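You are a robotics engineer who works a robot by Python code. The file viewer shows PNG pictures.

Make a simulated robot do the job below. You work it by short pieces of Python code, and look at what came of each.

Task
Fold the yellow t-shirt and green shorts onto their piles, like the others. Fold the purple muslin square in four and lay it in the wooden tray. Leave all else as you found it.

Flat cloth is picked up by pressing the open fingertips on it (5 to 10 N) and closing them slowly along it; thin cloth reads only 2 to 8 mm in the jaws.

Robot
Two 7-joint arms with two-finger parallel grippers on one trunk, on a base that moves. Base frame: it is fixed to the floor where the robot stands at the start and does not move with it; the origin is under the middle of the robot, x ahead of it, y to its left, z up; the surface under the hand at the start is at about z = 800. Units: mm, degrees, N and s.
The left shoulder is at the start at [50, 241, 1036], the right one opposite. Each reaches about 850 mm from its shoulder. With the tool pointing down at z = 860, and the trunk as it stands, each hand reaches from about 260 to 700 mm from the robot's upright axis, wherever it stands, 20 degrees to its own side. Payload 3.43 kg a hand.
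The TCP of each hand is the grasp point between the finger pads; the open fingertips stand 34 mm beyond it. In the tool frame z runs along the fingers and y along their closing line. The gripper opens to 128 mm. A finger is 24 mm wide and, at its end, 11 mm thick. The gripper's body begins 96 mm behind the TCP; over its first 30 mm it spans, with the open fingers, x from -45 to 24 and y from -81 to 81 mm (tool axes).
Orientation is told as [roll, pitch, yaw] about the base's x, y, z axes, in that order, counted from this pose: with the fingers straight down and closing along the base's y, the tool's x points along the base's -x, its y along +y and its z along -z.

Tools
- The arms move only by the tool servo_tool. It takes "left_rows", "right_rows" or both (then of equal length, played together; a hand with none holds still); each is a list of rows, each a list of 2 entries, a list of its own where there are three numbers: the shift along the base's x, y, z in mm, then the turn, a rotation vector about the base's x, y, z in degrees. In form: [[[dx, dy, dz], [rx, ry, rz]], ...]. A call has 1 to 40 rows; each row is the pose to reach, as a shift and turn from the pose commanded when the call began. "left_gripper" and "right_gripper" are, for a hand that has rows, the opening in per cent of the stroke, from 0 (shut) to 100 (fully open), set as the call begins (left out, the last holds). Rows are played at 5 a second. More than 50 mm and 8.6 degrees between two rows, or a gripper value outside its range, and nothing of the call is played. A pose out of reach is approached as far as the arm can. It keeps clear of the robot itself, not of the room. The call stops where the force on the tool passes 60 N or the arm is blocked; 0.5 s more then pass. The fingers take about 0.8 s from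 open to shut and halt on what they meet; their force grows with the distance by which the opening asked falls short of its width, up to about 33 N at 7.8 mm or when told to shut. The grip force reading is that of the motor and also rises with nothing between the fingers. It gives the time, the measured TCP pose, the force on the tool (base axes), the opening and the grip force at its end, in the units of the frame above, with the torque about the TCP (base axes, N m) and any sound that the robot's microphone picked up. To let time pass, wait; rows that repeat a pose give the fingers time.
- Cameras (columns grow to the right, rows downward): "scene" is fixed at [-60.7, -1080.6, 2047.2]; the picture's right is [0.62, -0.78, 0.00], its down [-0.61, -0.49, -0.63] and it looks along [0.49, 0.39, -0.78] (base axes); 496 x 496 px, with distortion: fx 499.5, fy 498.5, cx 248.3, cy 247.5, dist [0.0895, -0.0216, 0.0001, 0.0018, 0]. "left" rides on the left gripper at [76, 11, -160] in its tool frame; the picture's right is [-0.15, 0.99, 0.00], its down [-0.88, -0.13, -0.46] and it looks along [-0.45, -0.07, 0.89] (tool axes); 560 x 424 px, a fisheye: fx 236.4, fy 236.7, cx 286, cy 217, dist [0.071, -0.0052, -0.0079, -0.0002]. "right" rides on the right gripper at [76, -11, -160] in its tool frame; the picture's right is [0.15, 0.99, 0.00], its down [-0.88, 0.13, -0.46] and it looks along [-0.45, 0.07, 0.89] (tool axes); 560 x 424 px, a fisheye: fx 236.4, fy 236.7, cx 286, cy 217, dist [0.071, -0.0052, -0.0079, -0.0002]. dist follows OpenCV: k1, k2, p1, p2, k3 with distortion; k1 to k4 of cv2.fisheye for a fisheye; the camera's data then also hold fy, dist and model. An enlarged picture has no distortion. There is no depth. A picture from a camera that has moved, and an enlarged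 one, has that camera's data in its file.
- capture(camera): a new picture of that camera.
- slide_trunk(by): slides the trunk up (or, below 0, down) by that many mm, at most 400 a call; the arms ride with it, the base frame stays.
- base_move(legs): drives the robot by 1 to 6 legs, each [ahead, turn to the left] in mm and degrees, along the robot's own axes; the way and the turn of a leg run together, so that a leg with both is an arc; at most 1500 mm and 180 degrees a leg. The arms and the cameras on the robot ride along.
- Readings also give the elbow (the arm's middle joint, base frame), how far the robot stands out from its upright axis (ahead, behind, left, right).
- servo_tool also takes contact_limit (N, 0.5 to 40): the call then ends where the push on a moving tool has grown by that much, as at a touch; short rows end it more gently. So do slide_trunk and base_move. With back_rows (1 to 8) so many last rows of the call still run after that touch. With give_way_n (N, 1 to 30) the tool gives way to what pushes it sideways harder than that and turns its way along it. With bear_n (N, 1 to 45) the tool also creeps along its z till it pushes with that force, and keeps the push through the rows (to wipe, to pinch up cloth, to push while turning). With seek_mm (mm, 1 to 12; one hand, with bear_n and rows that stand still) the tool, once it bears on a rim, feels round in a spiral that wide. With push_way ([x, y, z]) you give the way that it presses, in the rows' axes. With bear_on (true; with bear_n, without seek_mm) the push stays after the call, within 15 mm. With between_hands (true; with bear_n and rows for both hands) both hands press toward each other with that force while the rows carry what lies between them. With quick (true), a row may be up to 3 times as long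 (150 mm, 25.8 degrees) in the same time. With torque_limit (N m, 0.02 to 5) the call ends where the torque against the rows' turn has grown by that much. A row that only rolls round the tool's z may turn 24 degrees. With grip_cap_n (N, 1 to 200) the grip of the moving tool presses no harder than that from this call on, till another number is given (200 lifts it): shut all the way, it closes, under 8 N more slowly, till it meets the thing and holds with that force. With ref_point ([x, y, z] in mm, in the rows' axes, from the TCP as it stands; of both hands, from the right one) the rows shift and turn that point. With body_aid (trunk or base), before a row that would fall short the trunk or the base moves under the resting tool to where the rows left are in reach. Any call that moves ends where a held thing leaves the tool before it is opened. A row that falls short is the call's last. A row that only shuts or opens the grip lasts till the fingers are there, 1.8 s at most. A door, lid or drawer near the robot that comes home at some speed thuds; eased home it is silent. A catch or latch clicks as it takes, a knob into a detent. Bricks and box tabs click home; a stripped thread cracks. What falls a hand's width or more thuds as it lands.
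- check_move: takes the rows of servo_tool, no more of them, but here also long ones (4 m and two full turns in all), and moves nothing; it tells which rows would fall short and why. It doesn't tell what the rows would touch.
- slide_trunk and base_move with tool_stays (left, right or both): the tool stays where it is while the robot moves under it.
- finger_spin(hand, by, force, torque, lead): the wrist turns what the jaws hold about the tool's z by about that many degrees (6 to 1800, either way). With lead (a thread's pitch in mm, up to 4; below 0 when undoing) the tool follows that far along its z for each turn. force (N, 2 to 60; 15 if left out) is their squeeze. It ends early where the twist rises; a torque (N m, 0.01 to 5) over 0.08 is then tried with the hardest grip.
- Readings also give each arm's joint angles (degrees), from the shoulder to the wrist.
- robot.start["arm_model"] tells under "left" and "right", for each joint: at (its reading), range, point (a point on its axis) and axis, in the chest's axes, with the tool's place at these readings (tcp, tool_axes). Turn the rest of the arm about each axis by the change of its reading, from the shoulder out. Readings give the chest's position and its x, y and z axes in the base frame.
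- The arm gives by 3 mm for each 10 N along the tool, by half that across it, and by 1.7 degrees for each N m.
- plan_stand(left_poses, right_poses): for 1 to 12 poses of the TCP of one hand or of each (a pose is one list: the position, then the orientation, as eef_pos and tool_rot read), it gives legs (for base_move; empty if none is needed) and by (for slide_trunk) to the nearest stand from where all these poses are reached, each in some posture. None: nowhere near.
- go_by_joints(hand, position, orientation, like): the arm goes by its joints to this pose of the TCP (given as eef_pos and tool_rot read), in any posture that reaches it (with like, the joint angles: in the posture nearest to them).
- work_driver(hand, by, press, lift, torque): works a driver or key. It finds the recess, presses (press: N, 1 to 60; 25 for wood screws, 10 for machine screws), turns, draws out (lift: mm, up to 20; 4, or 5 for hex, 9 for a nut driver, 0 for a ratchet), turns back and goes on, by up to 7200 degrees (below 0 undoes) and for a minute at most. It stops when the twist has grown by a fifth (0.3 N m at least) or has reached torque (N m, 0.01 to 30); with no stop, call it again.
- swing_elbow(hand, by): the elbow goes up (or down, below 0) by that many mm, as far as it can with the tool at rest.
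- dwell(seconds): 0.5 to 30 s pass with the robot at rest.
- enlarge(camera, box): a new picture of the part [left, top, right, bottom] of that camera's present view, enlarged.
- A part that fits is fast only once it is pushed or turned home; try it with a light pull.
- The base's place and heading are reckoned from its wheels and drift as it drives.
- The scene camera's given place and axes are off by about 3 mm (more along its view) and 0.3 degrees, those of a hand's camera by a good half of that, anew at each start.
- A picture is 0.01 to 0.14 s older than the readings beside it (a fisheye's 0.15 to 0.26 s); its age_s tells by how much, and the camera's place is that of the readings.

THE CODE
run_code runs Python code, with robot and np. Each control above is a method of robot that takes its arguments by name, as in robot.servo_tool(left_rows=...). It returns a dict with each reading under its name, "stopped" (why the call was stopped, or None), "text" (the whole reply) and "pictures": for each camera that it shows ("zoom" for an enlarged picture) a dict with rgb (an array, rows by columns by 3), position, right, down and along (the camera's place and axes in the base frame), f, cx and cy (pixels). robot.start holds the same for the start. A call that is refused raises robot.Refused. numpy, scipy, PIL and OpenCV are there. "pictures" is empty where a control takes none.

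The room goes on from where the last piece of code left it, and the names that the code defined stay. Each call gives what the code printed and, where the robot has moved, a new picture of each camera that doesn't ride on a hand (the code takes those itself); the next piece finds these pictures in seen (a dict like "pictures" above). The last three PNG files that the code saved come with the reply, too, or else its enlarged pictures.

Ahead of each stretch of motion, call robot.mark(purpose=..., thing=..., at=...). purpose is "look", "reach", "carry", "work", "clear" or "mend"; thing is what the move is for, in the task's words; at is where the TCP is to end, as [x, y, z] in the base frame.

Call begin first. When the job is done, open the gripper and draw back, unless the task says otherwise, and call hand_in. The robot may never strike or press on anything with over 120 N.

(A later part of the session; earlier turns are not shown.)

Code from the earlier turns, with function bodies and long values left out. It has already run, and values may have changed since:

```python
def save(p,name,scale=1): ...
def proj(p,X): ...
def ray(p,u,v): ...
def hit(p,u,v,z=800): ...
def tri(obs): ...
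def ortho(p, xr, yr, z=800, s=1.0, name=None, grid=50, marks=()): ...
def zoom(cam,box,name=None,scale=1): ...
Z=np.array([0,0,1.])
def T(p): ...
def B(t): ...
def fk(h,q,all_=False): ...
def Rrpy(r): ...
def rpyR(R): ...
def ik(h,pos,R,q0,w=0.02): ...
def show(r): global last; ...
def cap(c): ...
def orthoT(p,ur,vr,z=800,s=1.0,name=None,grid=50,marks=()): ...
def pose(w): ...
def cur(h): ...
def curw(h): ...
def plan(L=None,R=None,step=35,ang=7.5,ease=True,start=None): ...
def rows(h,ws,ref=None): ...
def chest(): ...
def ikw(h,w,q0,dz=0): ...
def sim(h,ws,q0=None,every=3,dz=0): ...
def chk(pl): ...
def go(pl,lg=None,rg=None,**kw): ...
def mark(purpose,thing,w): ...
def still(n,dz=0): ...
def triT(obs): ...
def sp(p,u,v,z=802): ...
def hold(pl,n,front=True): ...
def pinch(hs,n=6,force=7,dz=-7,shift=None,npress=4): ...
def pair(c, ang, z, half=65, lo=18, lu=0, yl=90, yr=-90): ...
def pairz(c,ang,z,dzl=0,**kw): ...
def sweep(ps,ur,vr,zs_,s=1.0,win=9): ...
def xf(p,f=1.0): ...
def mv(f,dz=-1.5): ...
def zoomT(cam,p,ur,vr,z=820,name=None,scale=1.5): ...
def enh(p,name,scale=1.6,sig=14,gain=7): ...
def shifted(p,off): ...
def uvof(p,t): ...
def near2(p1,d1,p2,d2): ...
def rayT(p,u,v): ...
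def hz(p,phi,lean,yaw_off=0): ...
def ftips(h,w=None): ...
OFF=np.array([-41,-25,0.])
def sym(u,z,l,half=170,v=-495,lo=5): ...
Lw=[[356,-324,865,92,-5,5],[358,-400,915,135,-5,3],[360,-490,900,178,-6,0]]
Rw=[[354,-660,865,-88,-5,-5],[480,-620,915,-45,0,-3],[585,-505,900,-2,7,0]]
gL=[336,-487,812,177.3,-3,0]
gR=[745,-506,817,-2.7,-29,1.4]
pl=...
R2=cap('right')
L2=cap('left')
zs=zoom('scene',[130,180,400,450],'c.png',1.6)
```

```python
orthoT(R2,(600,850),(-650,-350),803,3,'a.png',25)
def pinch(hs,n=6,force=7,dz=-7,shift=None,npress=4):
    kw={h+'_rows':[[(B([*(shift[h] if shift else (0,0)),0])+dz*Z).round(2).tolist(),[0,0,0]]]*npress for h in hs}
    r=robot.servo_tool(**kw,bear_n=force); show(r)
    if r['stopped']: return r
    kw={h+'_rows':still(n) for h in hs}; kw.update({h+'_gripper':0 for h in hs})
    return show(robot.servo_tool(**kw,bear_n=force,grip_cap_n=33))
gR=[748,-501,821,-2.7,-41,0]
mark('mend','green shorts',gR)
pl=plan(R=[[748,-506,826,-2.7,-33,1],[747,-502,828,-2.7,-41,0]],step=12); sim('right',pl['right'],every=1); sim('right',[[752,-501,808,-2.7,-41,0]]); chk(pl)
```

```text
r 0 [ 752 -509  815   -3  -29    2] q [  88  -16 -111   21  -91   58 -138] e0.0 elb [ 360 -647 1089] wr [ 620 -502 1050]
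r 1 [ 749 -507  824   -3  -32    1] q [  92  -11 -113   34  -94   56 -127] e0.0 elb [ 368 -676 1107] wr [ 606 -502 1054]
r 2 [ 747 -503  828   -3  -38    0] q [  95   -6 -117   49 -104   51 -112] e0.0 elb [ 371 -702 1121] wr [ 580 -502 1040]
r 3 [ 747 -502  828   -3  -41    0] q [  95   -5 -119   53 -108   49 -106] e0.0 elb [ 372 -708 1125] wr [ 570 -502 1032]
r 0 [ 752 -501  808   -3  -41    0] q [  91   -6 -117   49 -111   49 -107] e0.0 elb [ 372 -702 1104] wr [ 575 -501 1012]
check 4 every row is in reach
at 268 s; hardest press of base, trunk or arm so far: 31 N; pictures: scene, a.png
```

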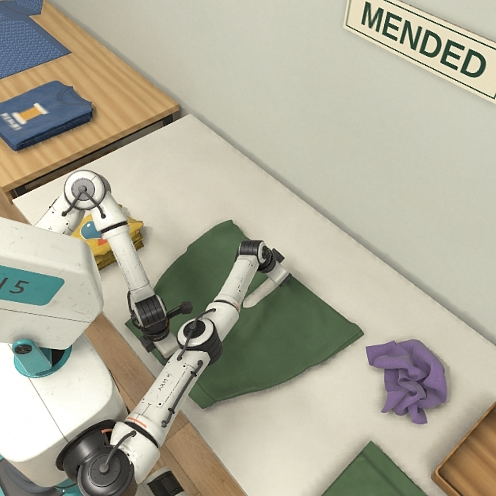

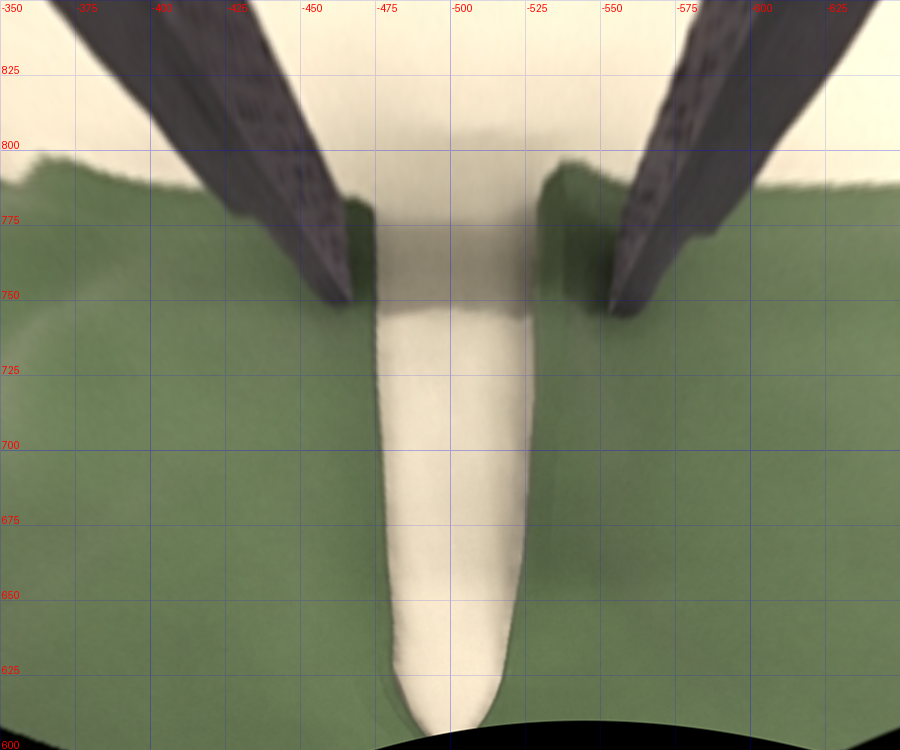

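```python
r=go(pl)
if not r['stopped']:
    r=go(plan(R=[[750,-501.5,826,-2.7,-41,0],[752,-501.5,818,-2.7,-41,0]],step=4),rg=98)
if not r['stopped']:
    r=show(robot.servo_tool(left_rows=still(5,-1),right_rows=still(5,-5),bear_n=7))
R2=cap('right');orthoT(R2,(600,850),(-650,-350),803,3,'a.png',25)
```

```text
t=269.1 stop=None
 l T[ 334.1 -486.9  837.9] rot[  0.    3.  166.7] F[ 2.  -0.1  1.1] w=5.5 g=5.1 q[ 121.    6. -123.  122.  -78.   52.  103.]
 r T[ 727.1 -507.4  854.6] rot[  2.6 -40.9 -14.5] F[0.4 1.4 1.6] w=0.0 g=25.3 q[  96.   -5. -120.   53. -107.   48. -106.]
 base T[  25. -496.    0.] hd -2.9 chest [ -63. -490. 1106.] right joints allow a turn about the tool's z of: [300.0, -60.0] | the right upper arm leant on something, up to 45 N | hardest press of base, trunk or arm so far: 44 N | stops so far: 2
t=270.3 stop=None
 l T[ 334.  -486.9  837.9] rot[  0.    3.  166.7] F[ 2.1 -0.1  1. ] w=5.5 g=5.2 q[ 121.    6. -123.  122.  -78.   52.  103.]
 r T[ 729.4 -501.6  844.4] rot[  2.1 -41.4 -13.8] F[-0.4  0.3  0.9] w=98.3 g=0.1 q[  94.   -6. -121.   51. -108.   48. -106.]
 base T[  25. -496.    0.] hd -2.9 chest [ -63. -490. 1106.] right joints allow a turn about the tool's z of: [300.0, -60.0] | hardest press of base, trunk or arm so far: 44 N | stops so far: 2
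t=271.8 stop=None
 l T[ 334.2 -487.   836.8] rot[ -0.1   3.1 166.7] F[1.6 0.4 7. ] w=5.5 g=5.3 q[ 121.    6. -123.  122.  -78.   52.  103.]
 r T[ 733.2 -501.3  836.8] rot[  1.9 -41.2 -13.8] F[-1.4  0.5  4.4] w=98.7 g=0.4 q[  93.   -8. -121.   48. -107.   47. -108.]
 base T[  25. -496.    0.] hd -2.9 chest [ -64. -490. 1106.] left joints allow a turn about the tool's z of: [270.0, -90.0] | right joints allow a turn about the tool's z of: [300.0, -60.0] | hardest press of base, trunk or arm so far: 44 N | stops so far: 2
at 272 s; hardest press of base, trunk or arm so far: 44 N; pictures: scene, a.png
```

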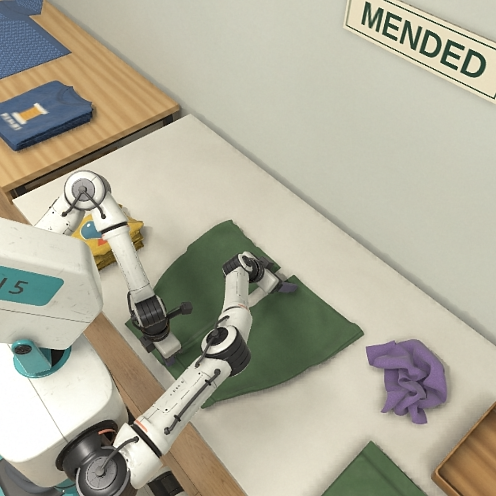

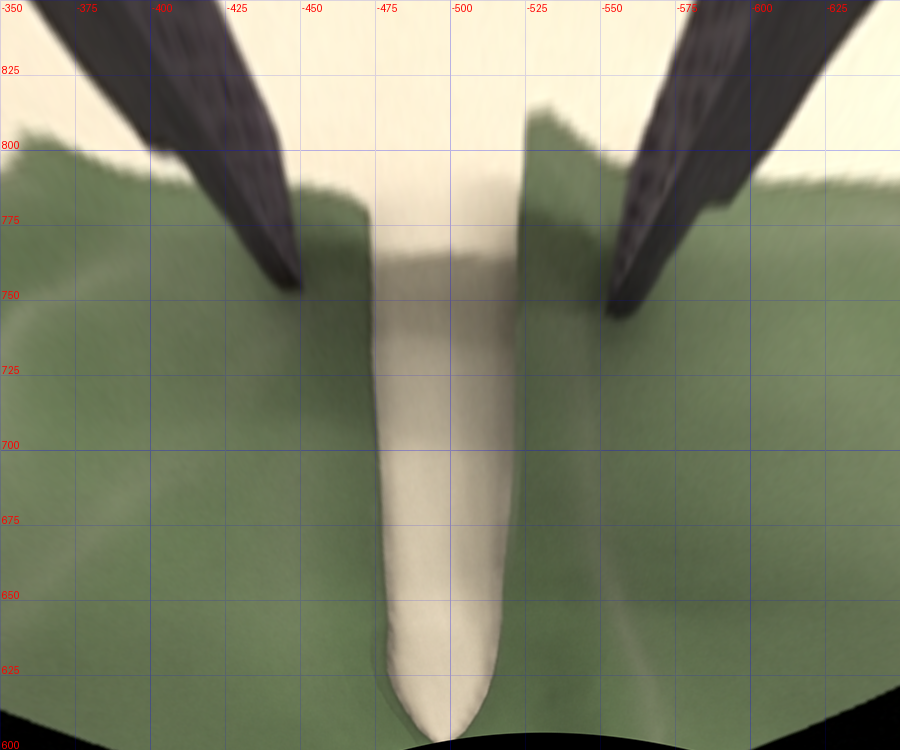

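```python
print([f.round(1) for f in ftips('right')], curw('right'))
w=curw('right'); w[3]=-2.7; w[4]=-41; w[5]=1.93; w[1]=-499; w[2]-=1
p,R_=pose(w); print(T(R_[:,1]))
rr=rows('right',[w]*4)
r=show(robot.servo_tool(right_rows=rr,bear_n=8))
print([f.round(1) for f in ftips('right')])
if not r['stopped']:
    r=show(robot.servo_tool(right_rows=still(7),right_gripper=0,bear_n=8,grip_cap_n=33))
R2=cap('right');L2=cap('left');save(R2,'b.png',1.5);save(L2,'a.png',1.5)
zr=zoom('right',[220,110,360,250],'c.png',1.3)
```

```text
[array([ 757.8, -446.7,  812.6]), array([ 753.5, -556.3,  809.9])] [ 755.65498836 -501.51347354  811.23195773   -2.78578075  -41.23357975    0.44394955]
[0.04708547 0.99889086 0.00005611]
t=272.8 stop=None
 l T[ 334.1 -487.   836.9] rot[ -0.1   3.2 166.7] F[2.1 0.2 6. ] w=5.5 g=5.1 q[ 121.    6. -123.  122.  -78.   52.  103.]
 r T[ 735.2 -498.6  835.6] rot[  0.2 -41.2 -12.8] F[-2.8  0.5  7.2] w=98.7 g=0.1 q[  92.   -9. -121.   44. -107.   48. -110.]
 base T[  25. -496.    0.] hd -2.9 chest [ -64. -490. 1106.] right joints allow a turn about the tool's z of: [290.0, -60.0] | hardest press of base, trunk or arm so far: 44 N | stops so far: 2
[array([ 759.8, -444.6,  810.2]), array([ 755.3, -554.2,  809.9])]
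t=279.1 stop=None
 l T[ 334.1 -487.   836.9] rot[ -0.1   3.2 166.7] F[2.1 0.4 6.1] w=5.5 g=4.6 q[ 121.    6. -123.  122.  -78.   52.  103.]
 r T[ 737.6 -498.6  835.3] rot[ -0.2 -41.5 -12.7] F[-1.7 -0.2  9.3] w=3.9 g=3.5 q[  92.  -10. -121.   43. -107.   48. -110.]
 base T[  25. -496.    0.] hd -2.9 chest [ -64. -490. 1106.] right joints allow a turn about the tool's z of: [290.0, -60.0] | hardest press of base, trunk or arm so far: 44 N | stops so far: 2
at 279 s; hardest press of base, trunk or arm so far: 44 N; pictures: scene, b.png, a.png, c.png
```

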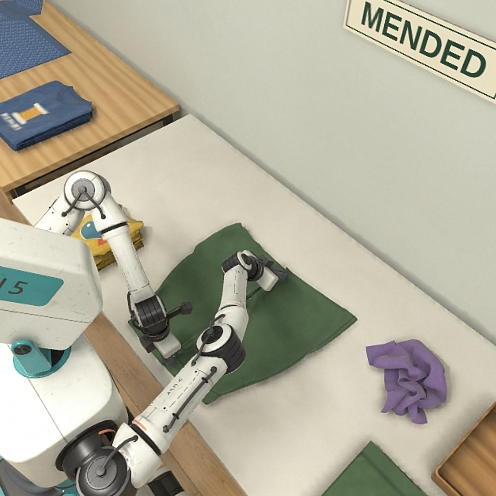

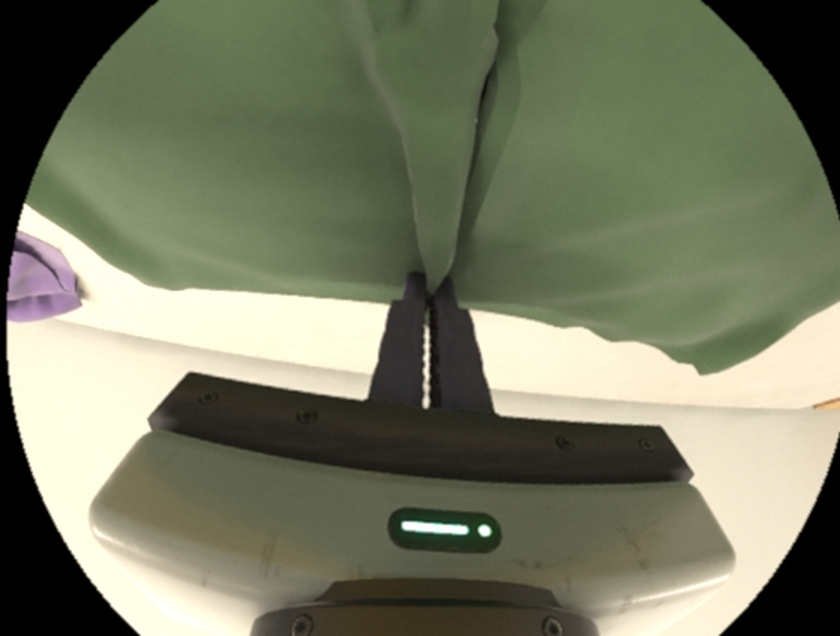

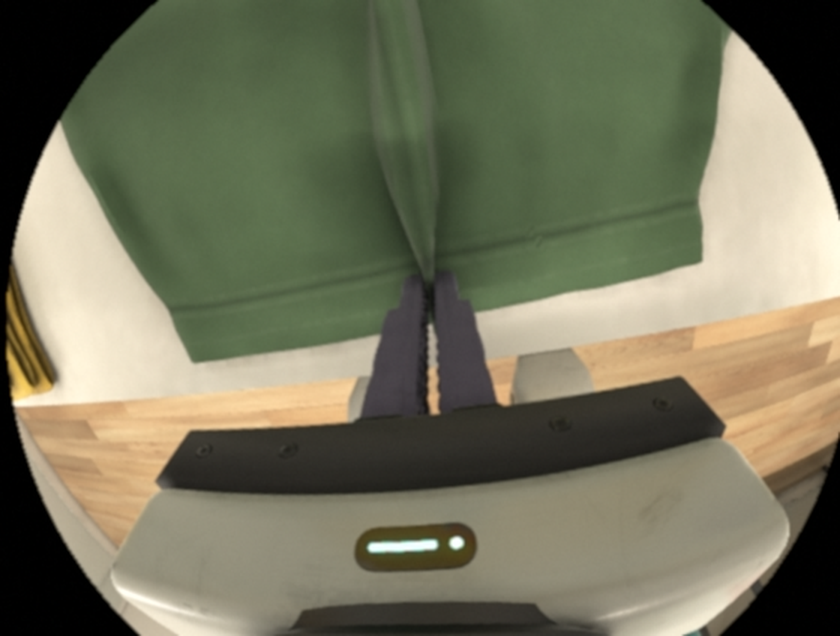

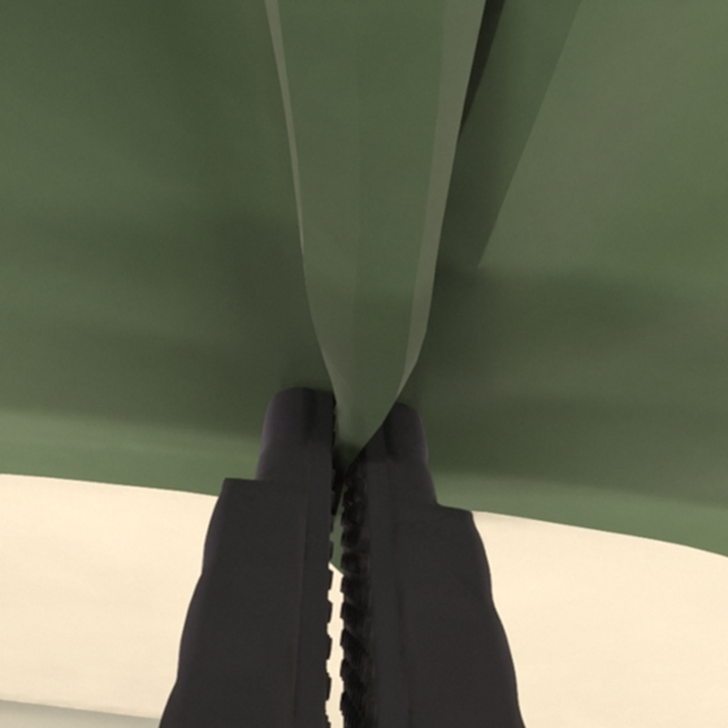

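```python
wl,wr=curw('left'),curw('right'); print(wl,wr)
mark('work','green shorts',[700,-660,1120,-90,-40,20])
a=wl.copy(); a[2]=865; a[0]+=2; b=wr.copy(); b[2]=868; b[0]-=3; b[1]-=6
pl=plan([a],[b],step=20); chk(pl)
go(pl,0,0,grip_cap_n=200)
R2=cap('right');L2=cap('left');save(R2,'b.png',1.5);save(L2,'a.png',1.5)
zs=zoom('scene',[130,180,400,450],'c.png',1.6)
```

```text
[ 335.9615718  -487.05710182  802.95306572  177.00279325   -3.20084758    0.06756   ] [ 760.14980684 -499.70493829  809.83566063   -2.47577329  -41.45426144    1.95626071]
check 5 every row is in reach
t=280.6 stop=None
 l T[ 336.6 -487.   896.5] rot[  0.    3.  166.7] F[ 1.5  1.4 -0.4] w=5.1 g=4.9 q[ 126.   11. -116.  122.  -69.   59.   97.]
 r T[ 734.3 -503.9  888.1] rot[  0.4 -40.9 -13. ] F[ 0.1  1.1 -0.2] w=2.3 g=32.7 q[  98.   -6. -118.   50. -104.   52. -111.]
 base T[  25. -496.    0.] hd -2.9 chest [ -63. -490. 1106.] left joints allow a turn about the tool's z of: [270.0, -130.0] | right joints allow a turn about the tool's z of: [290.0, -60.0] | hardest press of base, trunk or arm so far: 44 N | stops so far: 2
at 281 s; hardest press of base, trunk or arm so far: 44 N; pictures: scene, b.png, a.png, c.png
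```

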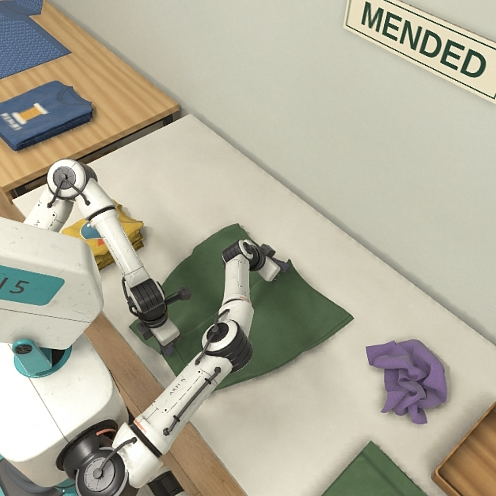

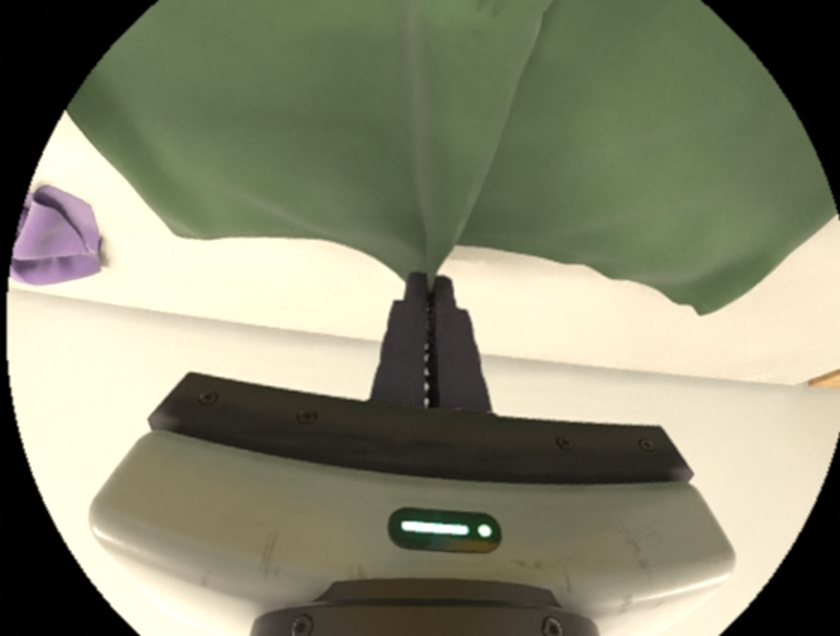

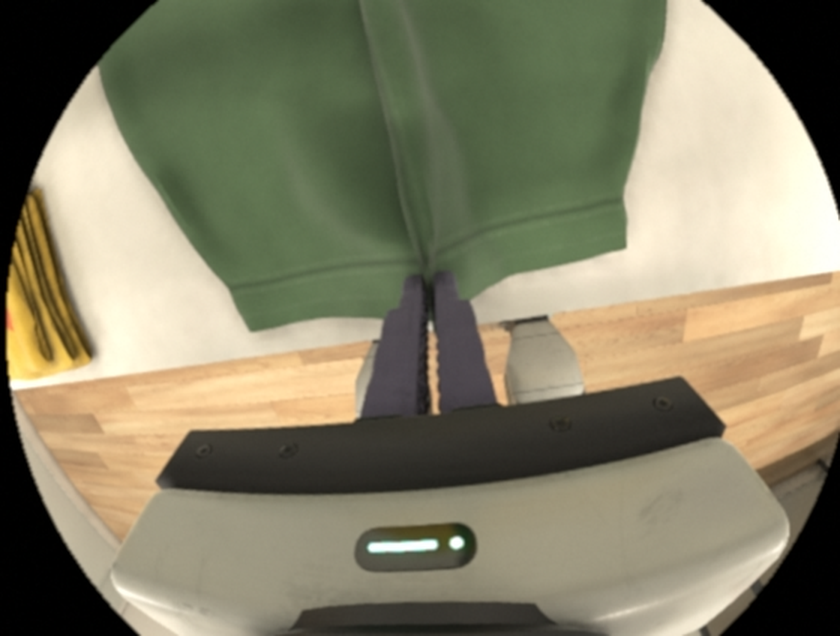

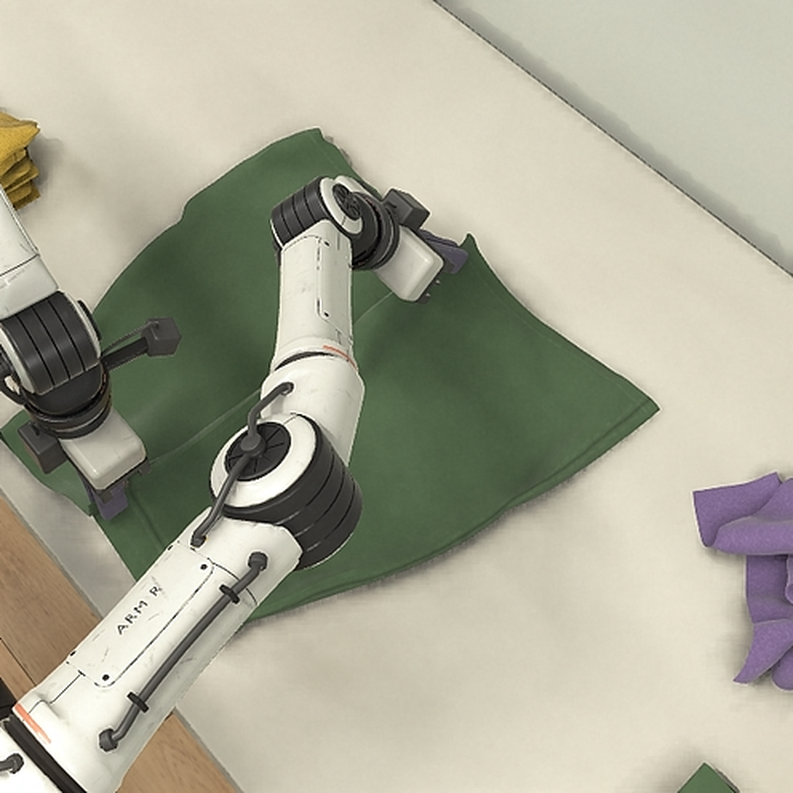

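```python
mark('mend','green shorts',[757,-503,822,-2.7,-41,1.93])
a=wl.copy(); a[2]=806; b=[757,-506,822,-2.7,-41,1.93]
go(plan([a],[b],step=22))
go(hold(plan(R=[[755,-505,832,-2.7,-41,1.93]],step=22),3),rg=90)
R2=cap('right');orthoT(R2,(600,850),(-650,-350),804,3,'a.png',25); zr=zoom('right',[200,0,400,230],'b.png',1.5)
zs=zoom('scene',[220,230,340,330],'c.png',1.5)
```

```text
t=282.6 stop=None
 l T[ 333.3 -486.7  840.8] rot[  0.    3.  166.7] F[1.1 0.6 0.8] w=5.1 g=4.6 q[ 121.    7. -122.  122.  -78.   53.  103.]
 r T[ 733.5 -503.7  847.6] rot[ -0.5 -41.1 -12.9] F[0.5 2.6 2.2] w=2.3 g=32.7 q[  94.   -8. -120.   47. -106.   50. -109.]
 base T[  25. -496.    0.] hd -2.9 chest [ -63. -490. 1106.] left joints allow a turn about the tool's z of: [270.0, -90.0] | right joints allow a turn about the tool's z of: [300.0, -60.0] | hardest press of base, trunk or arm so far: 44 N | stops so far: 2
t=284.8 stop=None
 l T[ 333.4 -486.7  840.7] rot[  0.    3.  166.7] F[1.2 0.5 0.8] w=5.1 g=4.6 q[ 121.    7. -122.  122.  -78.   53.  103.]
 r T[ 732.5 -505.1  857.7] rot[  0.3 -40.8 -12.9] F[ 0.   1.3 -0.3] w=89.7 g=0.0 q[  95.   -7. -119.   49. -106.   50. -109.]
 base T[  25. -496.    0.] hd -2.9 chest [ -63. -490. 1106.] right joints allow a turn about the tool's z of: [300.0, -60.0] | hardest press of base, trunk or arm so far: 44 N | stops so far: 2
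at 285 s; hardest press of base, trunk or arm so far: 44 N; pictures: scene, a.png, b.png, c.png
```

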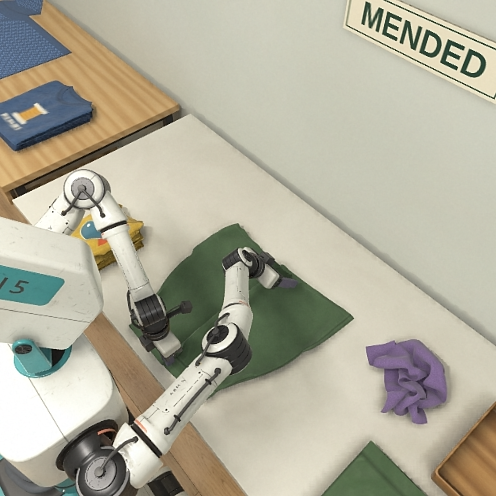

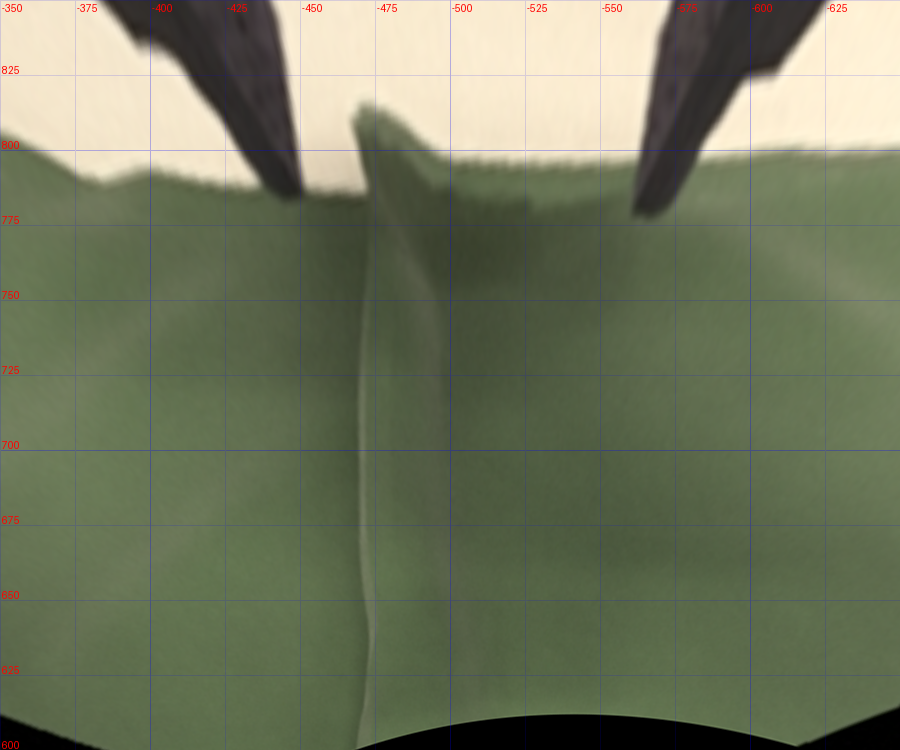

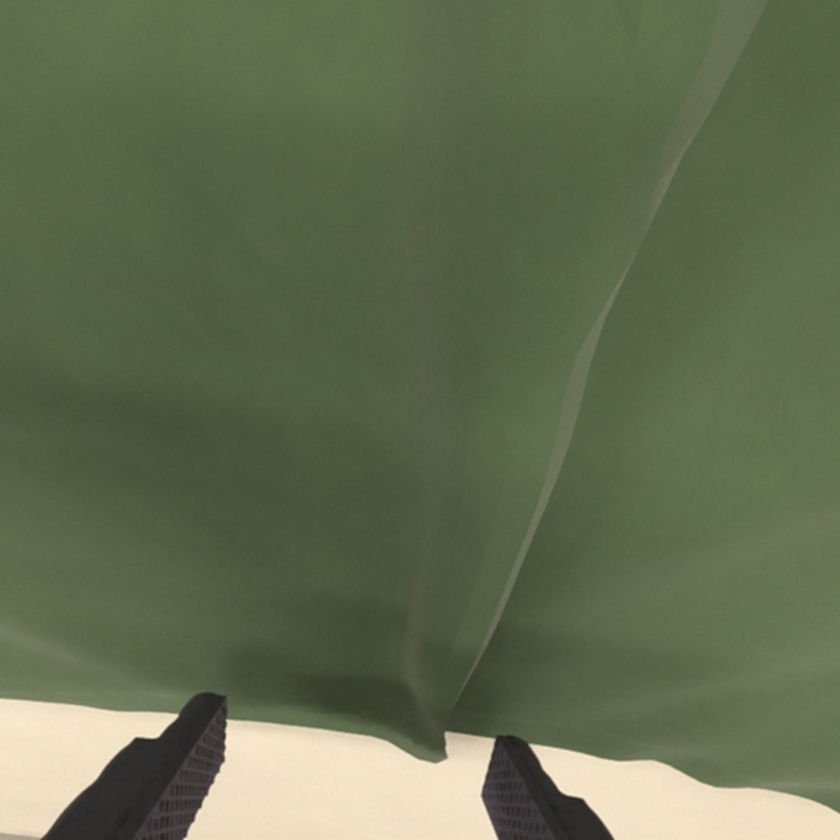

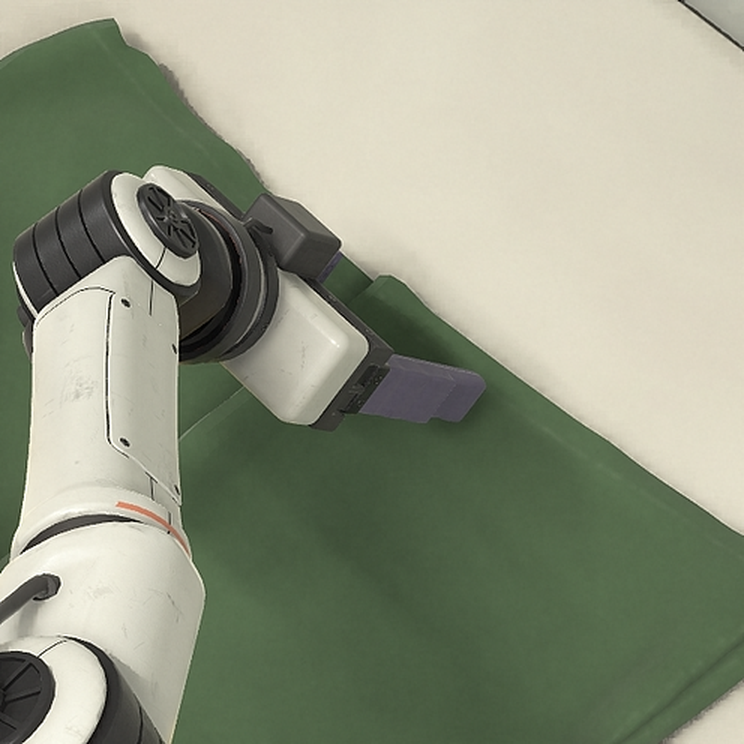

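```python
r=show(robot.capture(camera='scene')) if False else None
gR=[750,-486,818,-2.7,-41,1.93]
mark('mend','green shorts',gR)
pl=plan(R=[[752,-490,830,-2.7,-41,1.93],gR],step=10); sim('right',pl['right'][-1:]); sim('right',[[756,-486,807,-2.7,-41,1.93]]); chk(pl)
```

```text
r 0 [ 750 -486  818   -3  -41    2] q [  93  -11 -120   45 -107   50 -108] e0.0 elb [ 368 -678 1112] wr [ 573 -478 1022]
r 0 [ 756 -486  807   -3  -41    2] q [  91  -12 -120   41 -106   49 -110] e0.0 elb [ 367 -671 1100] wr [ 579 -478 1011]
check 4 every row is in reach
at 285 s; hardest press of base, trunk or arm so far: 44 N; pictures: scene
```

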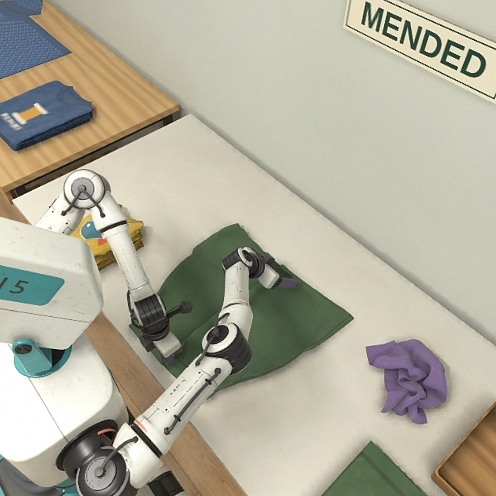

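```python
gR=[742,-486,818,-2.7,-42.5,2.0]
pl=plan(R=[[746,-489,830,-2.7,-42,2.0],gR],step=10); chk(pl)
r=go(pl,rg=78)
if not r['stopped']:
    r=pinch(['right'],dz=-5,force=9,npress=5,n=7)
print([f.round(1) for f in ftips('right')])
R2=cap('right');save(R2,'b.png',1.5)
zr=zoom('right',[220,110,360,250],'c.png',1.3)
```

```text
check 5 every row is in reach
t=286.2 stop=None
 l T[ 333.3 -486.8  840.8] rot[  0.    3.  166.7] F[1.1 0.4 0.8] w=5.1 g=4.6 q[ 121.    7. -122.  122.  -78.   53.  103.]
 r T[ 719.2 -484.4  842.8] rot[ -0.2 -42.7 -13. ] F[-0.6  2.6  1.3] w=77.6 g=0.0 q[  94.  -10. -122.   51. -110.   50. -101.]
 base T[  25. -496.    0.] hd -2.9 chest [ -63. -490. 1106.] right joints allow a turn about the tool's z of: [300.0, -70.0] | hardest press of base, trunk or arm so far: 44 N | stops so far: 2
t=287.5 stop=None
 l T[ 332.9 -486.9  841. ] rot[  0.    3.  166.7] F[1.  0.4 0.8] w=5.1 g=4.7 q[ 121.    7. -122.  122.  -78.   53.  103.]
 r T[ 723.7 -485.2  835.3] rot[ -0.1 -42.8 -13.1] F[-2.4  2.4  5.1] w=77.6 g=0.0 q[  93.  -10. -122.   48. -110.   49. -102.]
 base T[  25. -496.    0.] hd -2.9 chest [ -64. -490. 1106.] right joints allow a turn about the tool's z of: [300.0, -70.0] | hardest press of base, trunk or arm so far: 44 N | stops so far: 2
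t=291.3 stop=None
 l T[ 332.6 -487.1  840.5] rot[ -0.1   3.3 166.7] F[2.2 0.6 1.2] w=5.1 g=4.8 q[ 121.    7. -122.  122.  -78.   53.  104.]
 r T[ 727.8 -486.4  835.4] rot[ -0.3 -43.3 -13. ] F[-0.6  1.6  9.5] w=6.2 g=26.9 q[  92.  -11. -122.   47. -111.   49. -103.]
 base T[  25. -496.    0.] hd -2.9 chest [ -64. -490. 1106.] right joints allow a turn about the tool's z of: [300.0, -70.0] | hardest press of base, trunk or arm so far: 44 N | stops so far: 2
[array([ 751.5, -479.1,  810.6]), array([ 750.6, -496.3,  810.7])]
at 291 s; hardest press of base, trunk or arm so far: 44 N; pictures: scene, b.png, c.png
```

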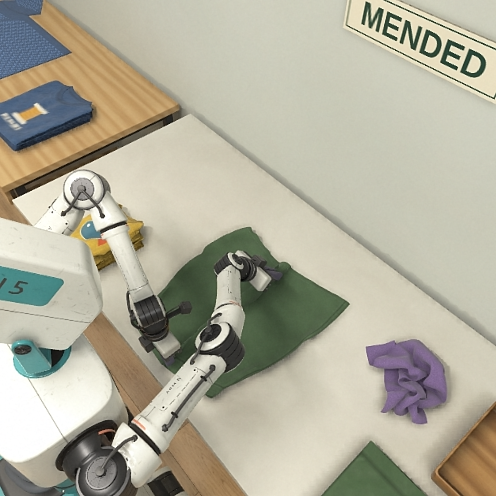

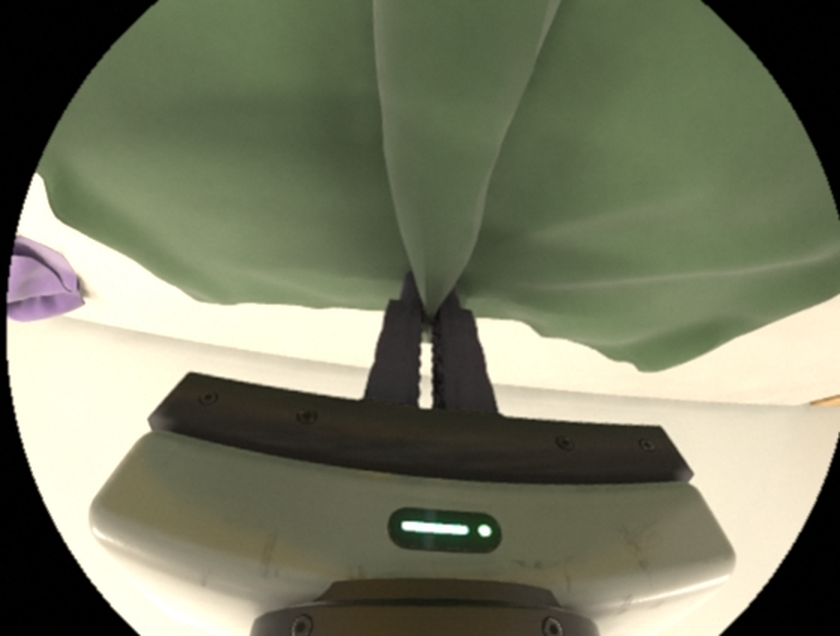

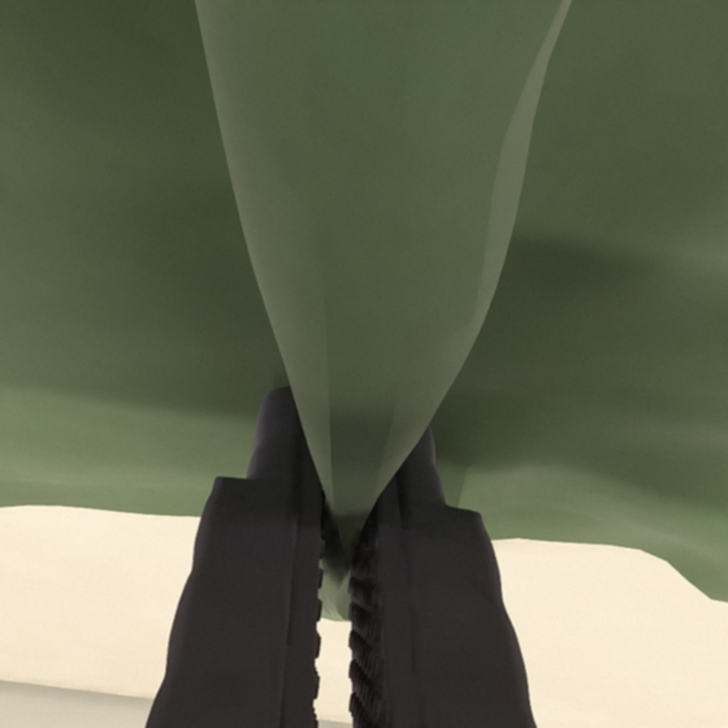

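```python
wl,wr=curw('left'),curw('right')
mark('work','green shorts',[700,-660,1120,-90,-40,20])
a=wl.copy(); a[2]=880; a[0]+=2; b=wr.copy(); b[2]=884; b[0]-=2; b[1]-=16
pl=plan([a],[b],step=22); chk(pl)
go(pl,0,0,grip_cap_n=200)
R2=cap('right');L2=cap('left');save(R2,'b.png',1.5);save(L2,'a.png',1.5)
zs=zoom('scene',[130,180,400,450],'c.png',1.6)
```

```text
check 5 every row is in reach
t=292.8 stop=None
 l T[ 336.2 -487.4  913.5] rot[  0.    3.1 166.7] F[ 1.9 -0.6 -0.8] w=5.1 g=4.6 q[ 128.   12. -114.  122.  -66.   61.   96.]
 r T[ 724.8 -501.6  902.6] rot[  0.2 -42.8 -13.4] F[ 0.2  2.  -1. ] w=5.9 g=25.4 q[ 101.   -5. -118.   56. -107.   53. -106.]
 base T[  25. -496.    0.] hd -2.9 chest [ -63. -490. 1106.] left joints allow a turn about the tool's z of: [270.0, -130.0] | right joints allow a turn about the tool's z of: [300.0, -60.0] | hardest press of base, trunk or arm so far: 44 N | stops so far: 2
at 293 s; hardest press of base, trunk or arm so far: 44 N; pictures: scene, b.png, a.png, c.png
```

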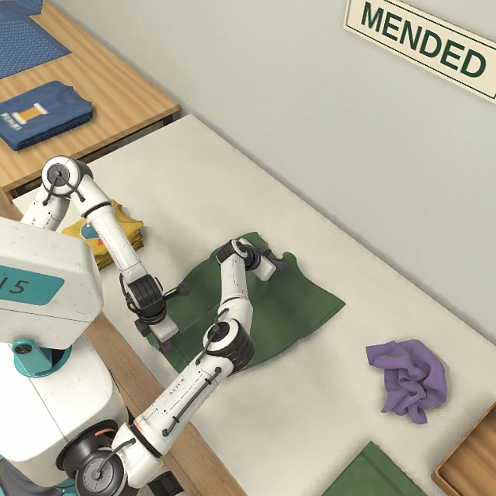

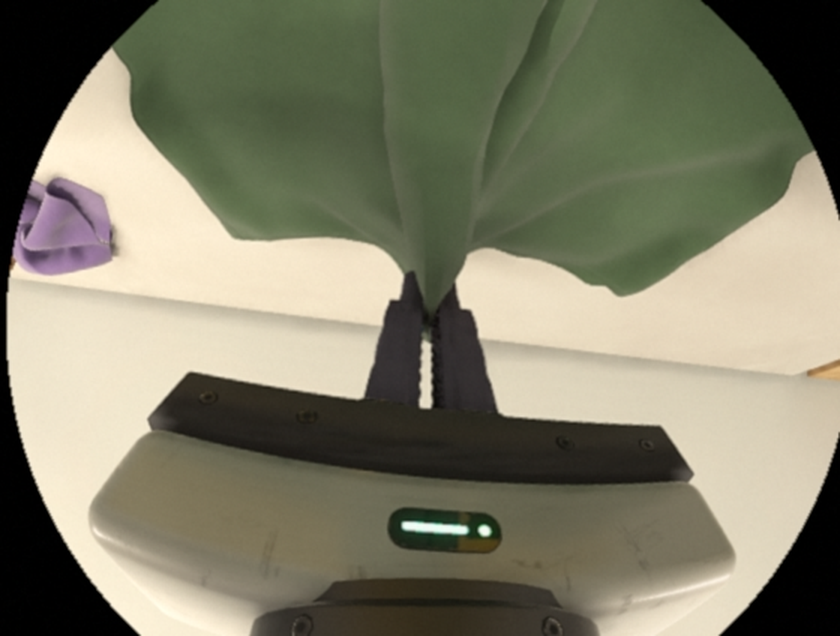

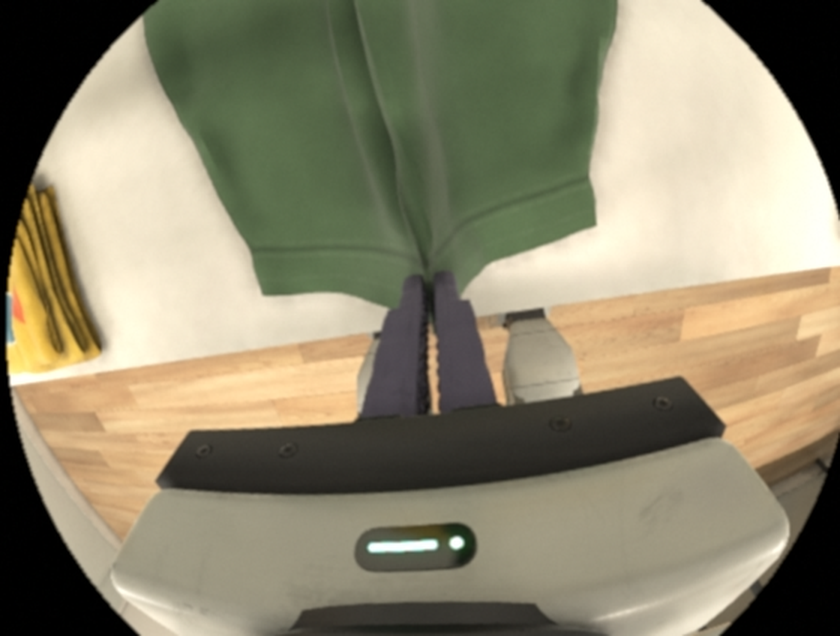

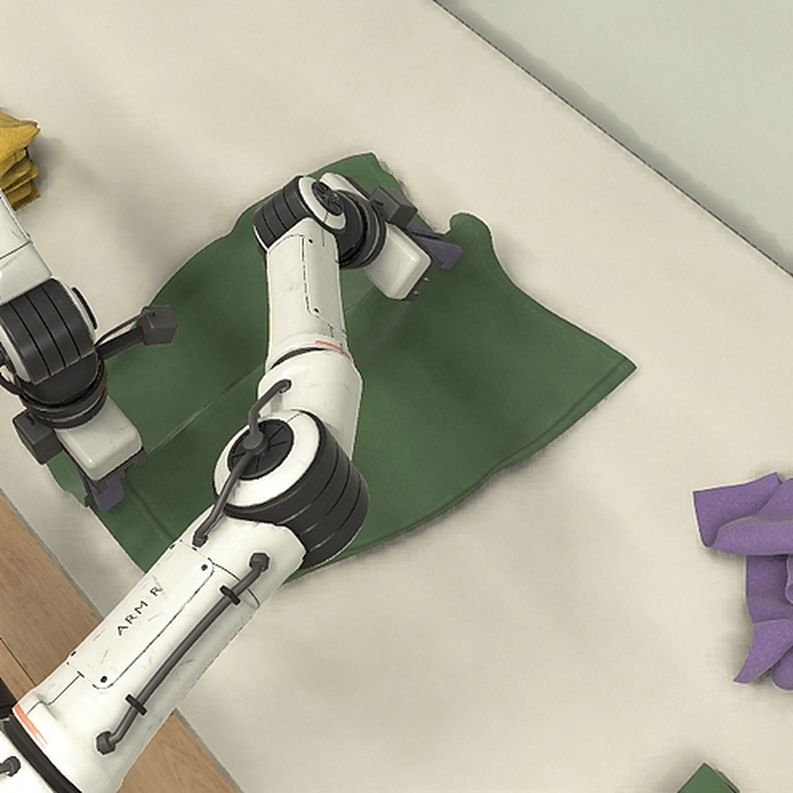

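```python
def pr(c,ang,z,half,lo,ri,lu=0):
    d=np.array([np.cos(np.radians(ang)),np.sin(np.radians(ang))]); c=np.array(c,float)
    return [*(c+half*d),z,ang,lo*d[0]+lu,lo*d[1]],[*(c-half*d),z,ang-180,ri*d[0]+lu,ri*d[1]]
wl,wr=curw('left'),curw('right'); hf=np.linalg.norm(wl[:2]-wr[:2])/2; print(hf)
ws=[pr((548,-495),172,985,hf+1,3,41),pr((585,-475),140,1065,hf+1,3,33,-12),pr((640,-452),104,1075,hf+1,3,26,-32),pr((655,-450),98,1062,hf+1,3,25,-36)]
pl=plan([w[0] for w in ws],[w[1] for w in ws],step=30,ang=6.5); chk(pl); sim('right',pl['right'],every=3); sim('left',pl['left'],every=4)
```

```text
205.0550250393907
check 19 every row is in reach
r 0 [ 749 -504  893   -3  -42    2] q [ 102   -5 -117   55 -105   55 -107] e0.0 elb [ 367 -708 1162] wr [ 566 -494 1092]
r 3 [ 752 -520  976   -7  -41    5] q [ 108   -5 -112   50  -97   63 -115] e0.0 elb [ 359 -706 1196] wr [ 576 -498 1179]
r 6 [ 750 -561 1034  -20  -39   13] q [ 113   -7 -111   42  -94   73 -112] e0.0 elb [ 350 -694 1217] wr [ 582 -505 1238]
r 9 [ 744 -602 1063  -37  -37   21] q [ 115   -7 -113   40  -95   79 -100] e0.0 elb [ 345 -694 1229] wr [ 584 -514 1262]
r 12 [ 727 -629 1071  -54  -37   23] q [ 119   -2 -114   51  -96   81  -79] e0.0 elb [ 340 -725 1247] wr [ 567 -529 1264]
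r 15 [ 698 -648 1075  -70  -38   25] q [ 122    5 -114   65  -98   83  -57] e0.0 elb [ 329 -758 1265] wr [ 538 -542 1264]
r 18 [ 684 -654 1062  -82  -39   25] q [ 123    9 -114   74 -100   82  -39] e0.0 elb [ 324 -779 1269] wr [ 518 -550 1247]
l 0 [ 338 -487  895  177   -3    0] q [ 129   13 -113  121  -64   63   94] e0.0 elb [ 334 -215 1293] wr [ 324 -486 1164]
l 4 [ 348 -456 1000  170   -3    1] q [ 136   24 -103  117  -53   79   77] e0.0 elb [ 301 -158 1311] wr [ 332 -454 1270]
l 8 [ 401 -372 1056  149  -11    2] q [ 137   41 -100  116  -59   90   45] e0.0 elb [ 269  -77 1287] wr [ 351 -365 1321]
l 12 [ 481 -301 1071  126  -21    2] q [ 135   52 -101  113  -73   91   10] e0.0 elb [ 251  -32 1250] wr [ 385 -290 1323]
l 16 [ 587 -253 1075  105  -32    3] q [ 129   55 -103  105  -87   81  -23] e0.0 elb [ 253  -20 1225] wr [ 442 -240 1303]
l 18 [ 626 -246 1062   98  -36    3] q [ 126   55 -105  102  -93   74  -31] e0.0 elb [ 262  -22 1216] wr [ 466 -233 1279]
at 293 s; hardest press of base, trunk or arm so far: 44 N; pictures: scene
```

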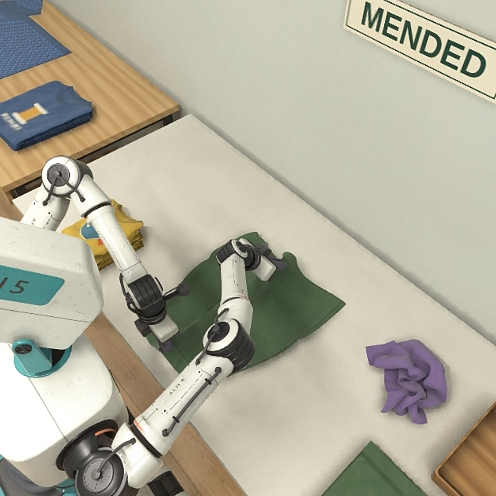

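```python
go(pl)
R2=cap('right');L2=cap('left');save(R2,'b.png',1.5);save(L2,'a.png',1.5)
zs=zoom('scene',[130,130,400,400],'c.png',1.6)
```

```text
t=297.3 stop=None
 l T[ 606.6 -244.3 1088.6] rot[-35.8   7.4  85.3] F[-0.1 -1.8 -1.6] w=5.1 g=4.0 q[ 125.   55. -103.  102.  -93.   75.  -31.]
 r T[ 663.5 -641.2 1085.2] rot[  38.5  -27.9 -102. ] F[0.4 3.6 0.4] w=5.5 g=24.7 q[ 123.    8. -115.   74. -100.   82.  -40.]
 base T[  25. -496.    0.] hd -2.9 chest [ -62. -490. 1107.] left joints allow a turn about the tool's z of: [140.0, -200.0] | right joints allow a turn about the tool's z of: [210.0, -130.0] | hardest press of base, trunk or arm so far: 44 N | stops so far: 2
at 298 s; hardest press of base, trunk or arm so far: 44 N; pictures: scene, b.png, a.png, c.png
```

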